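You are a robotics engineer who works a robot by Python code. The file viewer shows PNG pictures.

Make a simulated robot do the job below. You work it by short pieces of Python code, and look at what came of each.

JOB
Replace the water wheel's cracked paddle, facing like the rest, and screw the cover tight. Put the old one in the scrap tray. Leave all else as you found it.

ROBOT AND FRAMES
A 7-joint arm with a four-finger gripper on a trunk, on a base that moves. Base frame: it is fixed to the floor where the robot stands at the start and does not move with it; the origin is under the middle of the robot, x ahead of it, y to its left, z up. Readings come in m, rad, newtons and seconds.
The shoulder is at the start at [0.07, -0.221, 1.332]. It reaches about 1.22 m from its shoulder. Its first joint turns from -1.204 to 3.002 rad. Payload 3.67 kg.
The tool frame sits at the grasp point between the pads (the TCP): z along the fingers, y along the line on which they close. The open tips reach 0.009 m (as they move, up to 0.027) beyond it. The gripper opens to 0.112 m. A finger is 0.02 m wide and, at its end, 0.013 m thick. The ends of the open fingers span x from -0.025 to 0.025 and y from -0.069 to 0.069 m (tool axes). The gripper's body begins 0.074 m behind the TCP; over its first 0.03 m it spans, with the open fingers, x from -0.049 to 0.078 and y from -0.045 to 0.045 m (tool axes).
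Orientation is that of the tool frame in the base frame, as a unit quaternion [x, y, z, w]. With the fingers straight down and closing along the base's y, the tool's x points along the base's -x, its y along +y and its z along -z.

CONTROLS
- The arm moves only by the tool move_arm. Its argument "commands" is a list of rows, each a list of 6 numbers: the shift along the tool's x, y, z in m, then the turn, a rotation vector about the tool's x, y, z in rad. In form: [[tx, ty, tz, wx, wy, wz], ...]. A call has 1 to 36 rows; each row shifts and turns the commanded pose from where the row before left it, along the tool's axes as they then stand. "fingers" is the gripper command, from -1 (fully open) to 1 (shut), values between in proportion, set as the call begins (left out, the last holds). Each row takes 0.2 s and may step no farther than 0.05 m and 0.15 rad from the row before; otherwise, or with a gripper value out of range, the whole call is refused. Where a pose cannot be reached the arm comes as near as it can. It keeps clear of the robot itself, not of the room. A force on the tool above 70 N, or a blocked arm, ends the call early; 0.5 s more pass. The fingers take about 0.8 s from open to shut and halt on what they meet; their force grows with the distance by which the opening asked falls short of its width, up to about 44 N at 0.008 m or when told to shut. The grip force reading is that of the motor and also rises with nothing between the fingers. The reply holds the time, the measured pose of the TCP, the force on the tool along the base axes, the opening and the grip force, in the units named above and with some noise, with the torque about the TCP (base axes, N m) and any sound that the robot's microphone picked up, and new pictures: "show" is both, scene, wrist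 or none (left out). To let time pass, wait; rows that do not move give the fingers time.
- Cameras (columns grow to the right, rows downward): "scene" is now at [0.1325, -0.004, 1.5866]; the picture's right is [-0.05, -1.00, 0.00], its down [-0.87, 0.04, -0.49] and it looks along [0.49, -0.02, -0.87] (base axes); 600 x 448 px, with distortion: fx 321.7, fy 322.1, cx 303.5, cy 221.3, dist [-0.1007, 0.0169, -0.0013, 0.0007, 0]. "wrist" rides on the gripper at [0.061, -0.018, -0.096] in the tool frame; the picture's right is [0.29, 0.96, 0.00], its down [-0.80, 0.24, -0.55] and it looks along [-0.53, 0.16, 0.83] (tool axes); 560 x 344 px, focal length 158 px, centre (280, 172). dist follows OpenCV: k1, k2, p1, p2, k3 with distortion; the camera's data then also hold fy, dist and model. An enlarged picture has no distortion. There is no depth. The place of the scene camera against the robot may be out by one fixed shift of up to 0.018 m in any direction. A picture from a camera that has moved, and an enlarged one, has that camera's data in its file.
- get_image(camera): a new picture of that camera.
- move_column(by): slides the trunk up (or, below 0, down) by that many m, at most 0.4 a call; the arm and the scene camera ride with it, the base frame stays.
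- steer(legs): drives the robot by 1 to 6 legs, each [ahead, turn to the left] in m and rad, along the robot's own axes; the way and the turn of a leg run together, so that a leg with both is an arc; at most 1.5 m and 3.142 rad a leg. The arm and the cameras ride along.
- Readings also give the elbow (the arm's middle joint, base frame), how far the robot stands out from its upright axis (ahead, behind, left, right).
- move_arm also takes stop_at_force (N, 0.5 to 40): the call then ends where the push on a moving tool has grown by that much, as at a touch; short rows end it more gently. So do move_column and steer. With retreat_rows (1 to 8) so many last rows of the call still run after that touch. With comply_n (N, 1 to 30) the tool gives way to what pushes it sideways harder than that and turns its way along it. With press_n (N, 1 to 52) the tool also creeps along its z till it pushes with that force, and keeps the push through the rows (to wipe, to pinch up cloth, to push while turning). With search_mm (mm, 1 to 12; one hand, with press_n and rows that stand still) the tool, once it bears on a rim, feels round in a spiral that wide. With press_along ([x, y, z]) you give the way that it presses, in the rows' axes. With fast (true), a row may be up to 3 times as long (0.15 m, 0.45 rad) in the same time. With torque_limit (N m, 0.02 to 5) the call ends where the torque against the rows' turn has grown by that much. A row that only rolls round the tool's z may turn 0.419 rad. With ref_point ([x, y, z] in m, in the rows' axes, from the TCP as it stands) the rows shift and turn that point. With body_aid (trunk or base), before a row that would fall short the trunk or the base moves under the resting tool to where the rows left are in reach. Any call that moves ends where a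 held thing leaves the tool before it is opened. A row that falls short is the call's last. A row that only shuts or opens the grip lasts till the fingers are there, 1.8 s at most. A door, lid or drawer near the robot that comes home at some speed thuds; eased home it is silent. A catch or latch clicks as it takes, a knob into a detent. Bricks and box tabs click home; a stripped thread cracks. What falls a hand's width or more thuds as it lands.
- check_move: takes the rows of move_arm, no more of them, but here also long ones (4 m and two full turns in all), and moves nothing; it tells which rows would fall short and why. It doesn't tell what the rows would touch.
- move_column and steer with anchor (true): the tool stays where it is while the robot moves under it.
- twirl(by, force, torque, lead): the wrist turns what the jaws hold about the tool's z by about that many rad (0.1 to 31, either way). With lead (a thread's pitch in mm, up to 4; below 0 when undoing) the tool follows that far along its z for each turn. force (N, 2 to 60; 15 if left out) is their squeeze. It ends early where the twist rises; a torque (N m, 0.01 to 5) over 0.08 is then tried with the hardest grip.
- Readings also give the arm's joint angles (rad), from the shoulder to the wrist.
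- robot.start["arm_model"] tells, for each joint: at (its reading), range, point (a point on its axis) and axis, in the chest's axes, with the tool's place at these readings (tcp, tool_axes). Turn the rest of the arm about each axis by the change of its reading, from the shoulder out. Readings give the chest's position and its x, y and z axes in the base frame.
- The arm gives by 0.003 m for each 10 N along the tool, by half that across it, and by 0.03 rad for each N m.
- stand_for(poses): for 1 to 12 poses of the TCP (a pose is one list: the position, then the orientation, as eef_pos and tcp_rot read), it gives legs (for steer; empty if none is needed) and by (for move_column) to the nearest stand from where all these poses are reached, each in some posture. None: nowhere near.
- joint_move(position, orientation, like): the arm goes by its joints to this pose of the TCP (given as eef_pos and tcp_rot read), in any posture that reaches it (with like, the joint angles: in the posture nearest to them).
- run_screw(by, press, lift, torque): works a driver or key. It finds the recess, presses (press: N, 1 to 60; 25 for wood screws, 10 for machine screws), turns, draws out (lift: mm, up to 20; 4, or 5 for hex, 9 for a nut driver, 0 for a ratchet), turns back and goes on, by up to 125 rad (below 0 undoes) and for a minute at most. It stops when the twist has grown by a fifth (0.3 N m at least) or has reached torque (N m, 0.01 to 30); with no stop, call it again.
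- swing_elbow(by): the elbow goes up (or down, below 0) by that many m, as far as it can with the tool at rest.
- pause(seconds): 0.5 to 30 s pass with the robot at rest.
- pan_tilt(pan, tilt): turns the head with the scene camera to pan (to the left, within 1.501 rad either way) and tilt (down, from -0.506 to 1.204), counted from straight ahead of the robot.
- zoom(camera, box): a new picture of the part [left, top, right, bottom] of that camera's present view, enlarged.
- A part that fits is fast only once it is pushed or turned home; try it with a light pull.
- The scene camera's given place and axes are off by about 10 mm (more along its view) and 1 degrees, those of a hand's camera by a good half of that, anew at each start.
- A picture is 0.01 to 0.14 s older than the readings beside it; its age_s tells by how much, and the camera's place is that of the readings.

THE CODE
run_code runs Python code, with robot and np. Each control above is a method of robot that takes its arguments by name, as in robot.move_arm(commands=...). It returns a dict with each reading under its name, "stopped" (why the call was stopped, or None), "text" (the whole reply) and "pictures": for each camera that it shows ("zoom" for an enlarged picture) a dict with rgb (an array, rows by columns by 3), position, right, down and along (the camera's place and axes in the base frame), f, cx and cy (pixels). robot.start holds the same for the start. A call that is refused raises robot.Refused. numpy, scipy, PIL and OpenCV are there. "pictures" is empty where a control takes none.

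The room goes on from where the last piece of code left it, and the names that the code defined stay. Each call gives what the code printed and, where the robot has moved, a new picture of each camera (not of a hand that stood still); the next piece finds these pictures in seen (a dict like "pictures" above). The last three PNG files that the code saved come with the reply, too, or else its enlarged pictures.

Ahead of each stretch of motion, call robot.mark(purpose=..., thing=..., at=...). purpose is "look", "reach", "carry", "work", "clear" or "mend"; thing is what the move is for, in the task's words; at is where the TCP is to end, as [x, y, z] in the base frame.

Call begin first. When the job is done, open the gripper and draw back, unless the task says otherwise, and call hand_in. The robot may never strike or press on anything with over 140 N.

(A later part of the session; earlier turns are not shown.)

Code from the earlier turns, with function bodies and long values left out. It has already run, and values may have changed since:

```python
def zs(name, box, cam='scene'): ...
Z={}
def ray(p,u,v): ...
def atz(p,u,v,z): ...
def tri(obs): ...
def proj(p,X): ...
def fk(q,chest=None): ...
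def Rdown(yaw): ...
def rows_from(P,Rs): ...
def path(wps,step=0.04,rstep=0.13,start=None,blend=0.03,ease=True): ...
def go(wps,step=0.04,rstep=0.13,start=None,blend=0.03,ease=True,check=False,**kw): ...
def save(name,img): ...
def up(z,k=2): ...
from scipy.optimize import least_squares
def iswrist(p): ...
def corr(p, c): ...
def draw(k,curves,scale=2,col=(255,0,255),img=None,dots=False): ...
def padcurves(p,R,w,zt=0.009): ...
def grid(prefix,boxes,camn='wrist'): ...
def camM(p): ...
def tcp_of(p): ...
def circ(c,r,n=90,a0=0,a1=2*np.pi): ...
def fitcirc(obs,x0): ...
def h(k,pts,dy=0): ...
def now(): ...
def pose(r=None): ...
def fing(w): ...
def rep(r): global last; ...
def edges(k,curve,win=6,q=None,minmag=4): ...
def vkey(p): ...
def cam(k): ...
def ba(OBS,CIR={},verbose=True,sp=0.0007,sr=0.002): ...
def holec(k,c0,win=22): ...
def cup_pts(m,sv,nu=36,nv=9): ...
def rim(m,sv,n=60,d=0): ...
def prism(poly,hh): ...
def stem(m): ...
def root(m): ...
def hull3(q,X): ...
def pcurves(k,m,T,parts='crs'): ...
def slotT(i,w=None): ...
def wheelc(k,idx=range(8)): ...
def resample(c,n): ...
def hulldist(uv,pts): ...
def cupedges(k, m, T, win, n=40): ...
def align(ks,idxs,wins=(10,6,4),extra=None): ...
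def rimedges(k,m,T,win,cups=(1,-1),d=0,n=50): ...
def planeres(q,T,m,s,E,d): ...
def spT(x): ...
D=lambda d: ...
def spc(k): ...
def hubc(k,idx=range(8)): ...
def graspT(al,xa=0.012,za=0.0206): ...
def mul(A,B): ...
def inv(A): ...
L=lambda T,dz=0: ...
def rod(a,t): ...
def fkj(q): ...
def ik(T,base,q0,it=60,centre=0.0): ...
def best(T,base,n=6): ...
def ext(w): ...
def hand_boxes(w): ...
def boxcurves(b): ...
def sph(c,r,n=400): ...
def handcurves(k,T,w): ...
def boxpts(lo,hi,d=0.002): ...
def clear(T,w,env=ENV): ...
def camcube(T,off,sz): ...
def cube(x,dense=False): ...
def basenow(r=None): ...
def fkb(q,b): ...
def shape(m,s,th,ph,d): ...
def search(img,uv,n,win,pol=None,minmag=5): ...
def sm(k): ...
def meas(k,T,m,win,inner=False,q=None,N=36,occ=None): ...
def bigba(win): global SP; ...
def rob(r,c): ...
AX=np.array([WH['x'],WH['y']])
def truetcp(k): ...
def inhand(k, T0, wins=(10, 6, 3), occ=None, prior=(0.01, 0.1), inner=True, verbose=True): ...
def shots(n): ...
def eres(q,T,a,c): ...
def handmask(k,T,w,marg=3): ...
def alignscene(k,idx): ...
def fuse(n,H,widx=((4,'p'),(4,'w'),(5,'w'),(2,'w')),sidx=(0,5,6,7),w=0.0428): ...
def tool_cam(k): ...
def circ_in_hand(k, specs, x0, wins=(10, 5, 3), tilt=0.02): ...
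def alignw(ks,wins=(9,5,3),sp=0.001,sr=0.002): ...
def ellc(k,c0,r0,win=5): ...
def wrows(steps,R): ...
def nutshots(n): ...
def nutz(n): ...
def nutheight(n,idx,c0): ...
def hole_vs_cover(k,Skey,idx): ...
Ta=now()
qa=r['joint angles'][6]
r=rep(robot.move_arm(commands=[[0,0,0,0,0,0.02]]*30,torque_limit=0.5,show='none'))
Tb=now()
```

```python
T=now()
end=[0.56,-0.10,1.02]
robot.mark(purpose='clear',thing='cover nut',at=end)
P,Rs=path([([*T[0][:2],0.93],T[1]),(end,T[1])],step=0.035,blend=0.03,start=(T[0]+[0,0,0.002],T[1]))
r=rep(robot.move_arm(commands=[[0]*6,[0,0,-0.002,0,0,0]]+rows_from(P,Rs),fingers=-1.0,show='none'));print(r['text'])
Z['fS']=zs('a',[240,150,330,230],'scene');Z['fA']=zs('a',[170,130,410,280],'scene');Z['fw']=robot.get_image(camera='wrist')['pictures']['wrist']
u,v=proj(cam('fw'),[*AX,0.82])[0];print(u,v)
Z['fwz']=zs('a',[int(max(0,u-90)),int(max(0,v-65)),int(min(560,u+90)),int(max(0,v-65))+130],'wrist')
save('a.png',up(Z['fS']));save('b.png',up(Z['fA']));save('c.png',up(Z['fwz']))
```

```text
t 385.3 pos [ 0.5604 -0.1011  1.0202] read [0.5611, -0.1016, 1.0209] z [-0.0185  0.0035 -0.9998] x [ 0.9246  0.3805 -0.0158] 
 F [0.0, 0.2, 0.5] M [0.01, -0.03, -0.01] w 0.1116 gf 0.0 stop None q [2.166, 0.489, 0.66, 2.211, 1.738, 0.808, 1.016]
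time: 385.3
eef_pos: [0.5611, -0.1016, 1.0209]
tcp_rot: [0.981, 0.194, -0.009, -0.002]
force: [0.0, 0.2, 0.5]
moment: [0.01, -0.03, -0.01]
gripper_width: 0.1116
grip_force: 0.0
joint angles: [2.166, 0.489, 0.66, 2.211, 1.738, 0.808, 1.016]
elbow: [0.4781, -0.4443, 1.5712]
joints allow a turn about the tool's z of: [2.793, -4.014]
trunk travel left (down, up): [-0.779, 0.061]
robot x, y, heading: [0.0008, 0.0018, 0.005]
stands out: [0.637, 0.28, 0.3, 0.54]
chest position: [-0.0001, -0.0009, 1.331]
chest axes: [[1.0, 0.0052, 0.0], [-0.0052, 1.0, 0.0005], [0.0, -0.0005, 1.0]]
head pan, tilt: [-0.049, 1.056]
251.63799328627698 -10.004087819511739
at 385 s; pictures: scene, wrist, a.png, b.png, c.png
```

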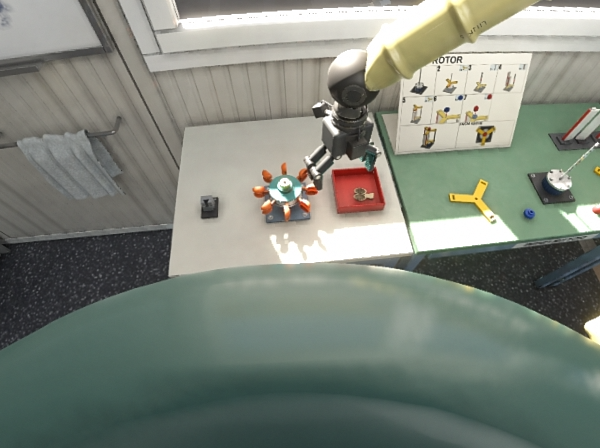

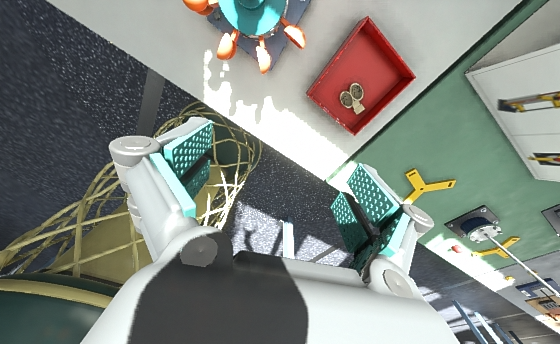

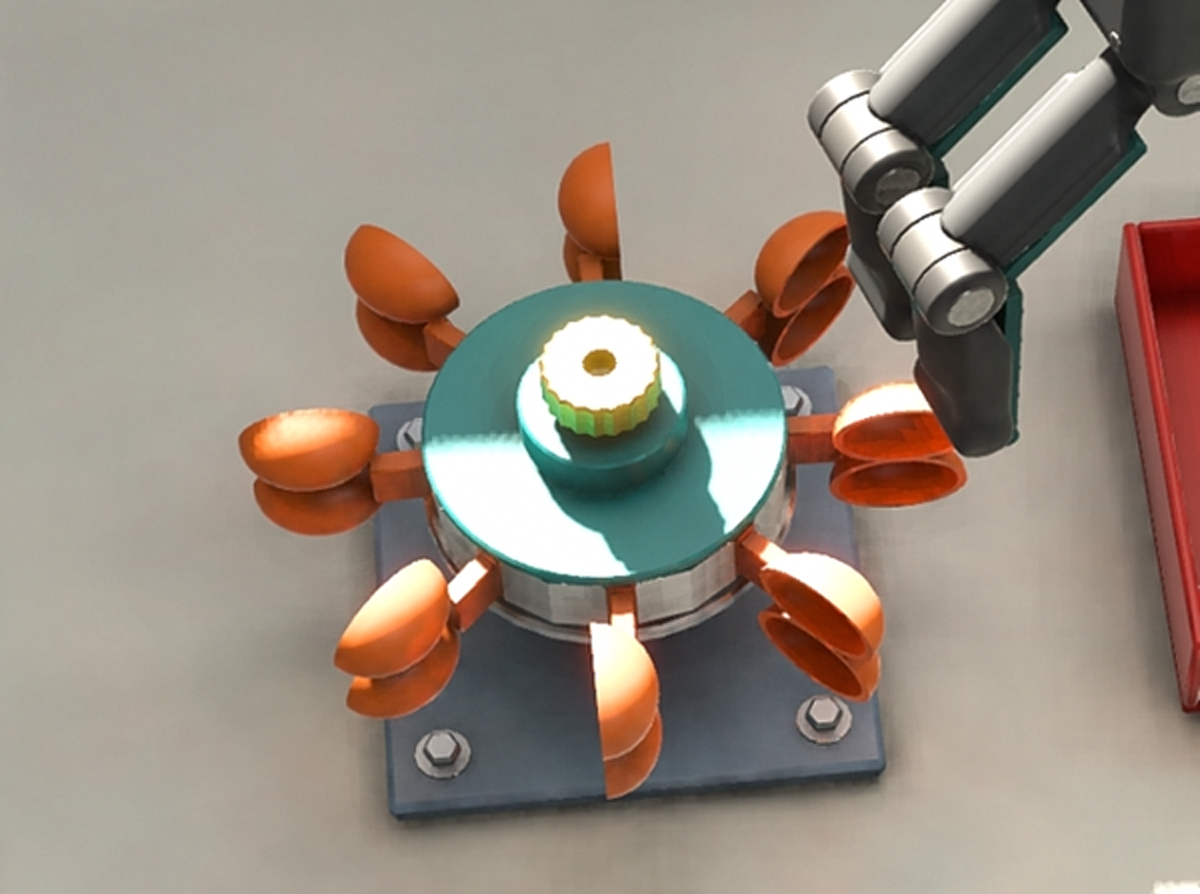

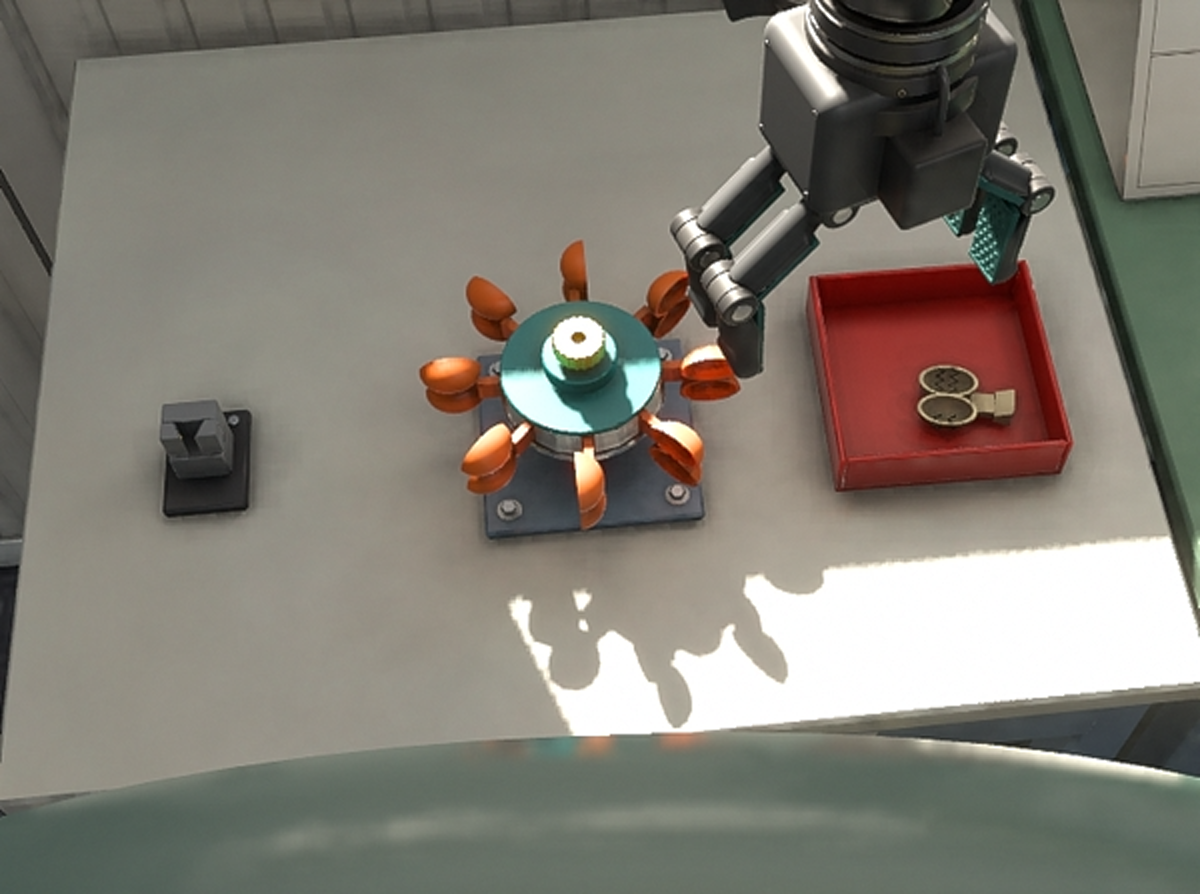

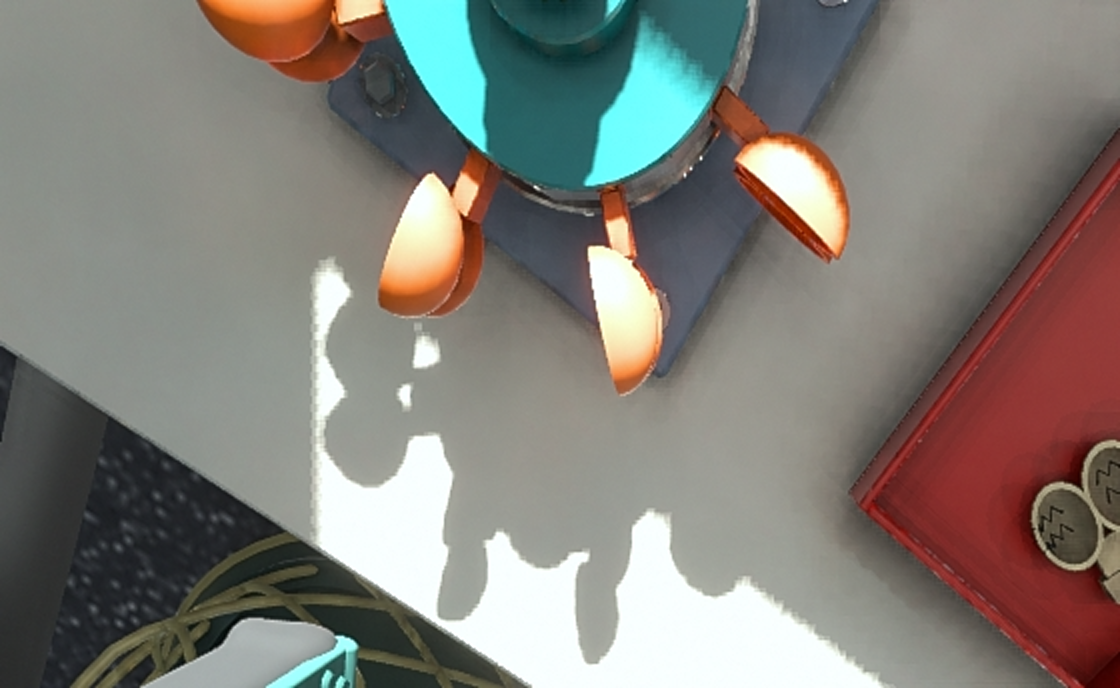

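Request:
hand_in()

```text
Handed in.
```

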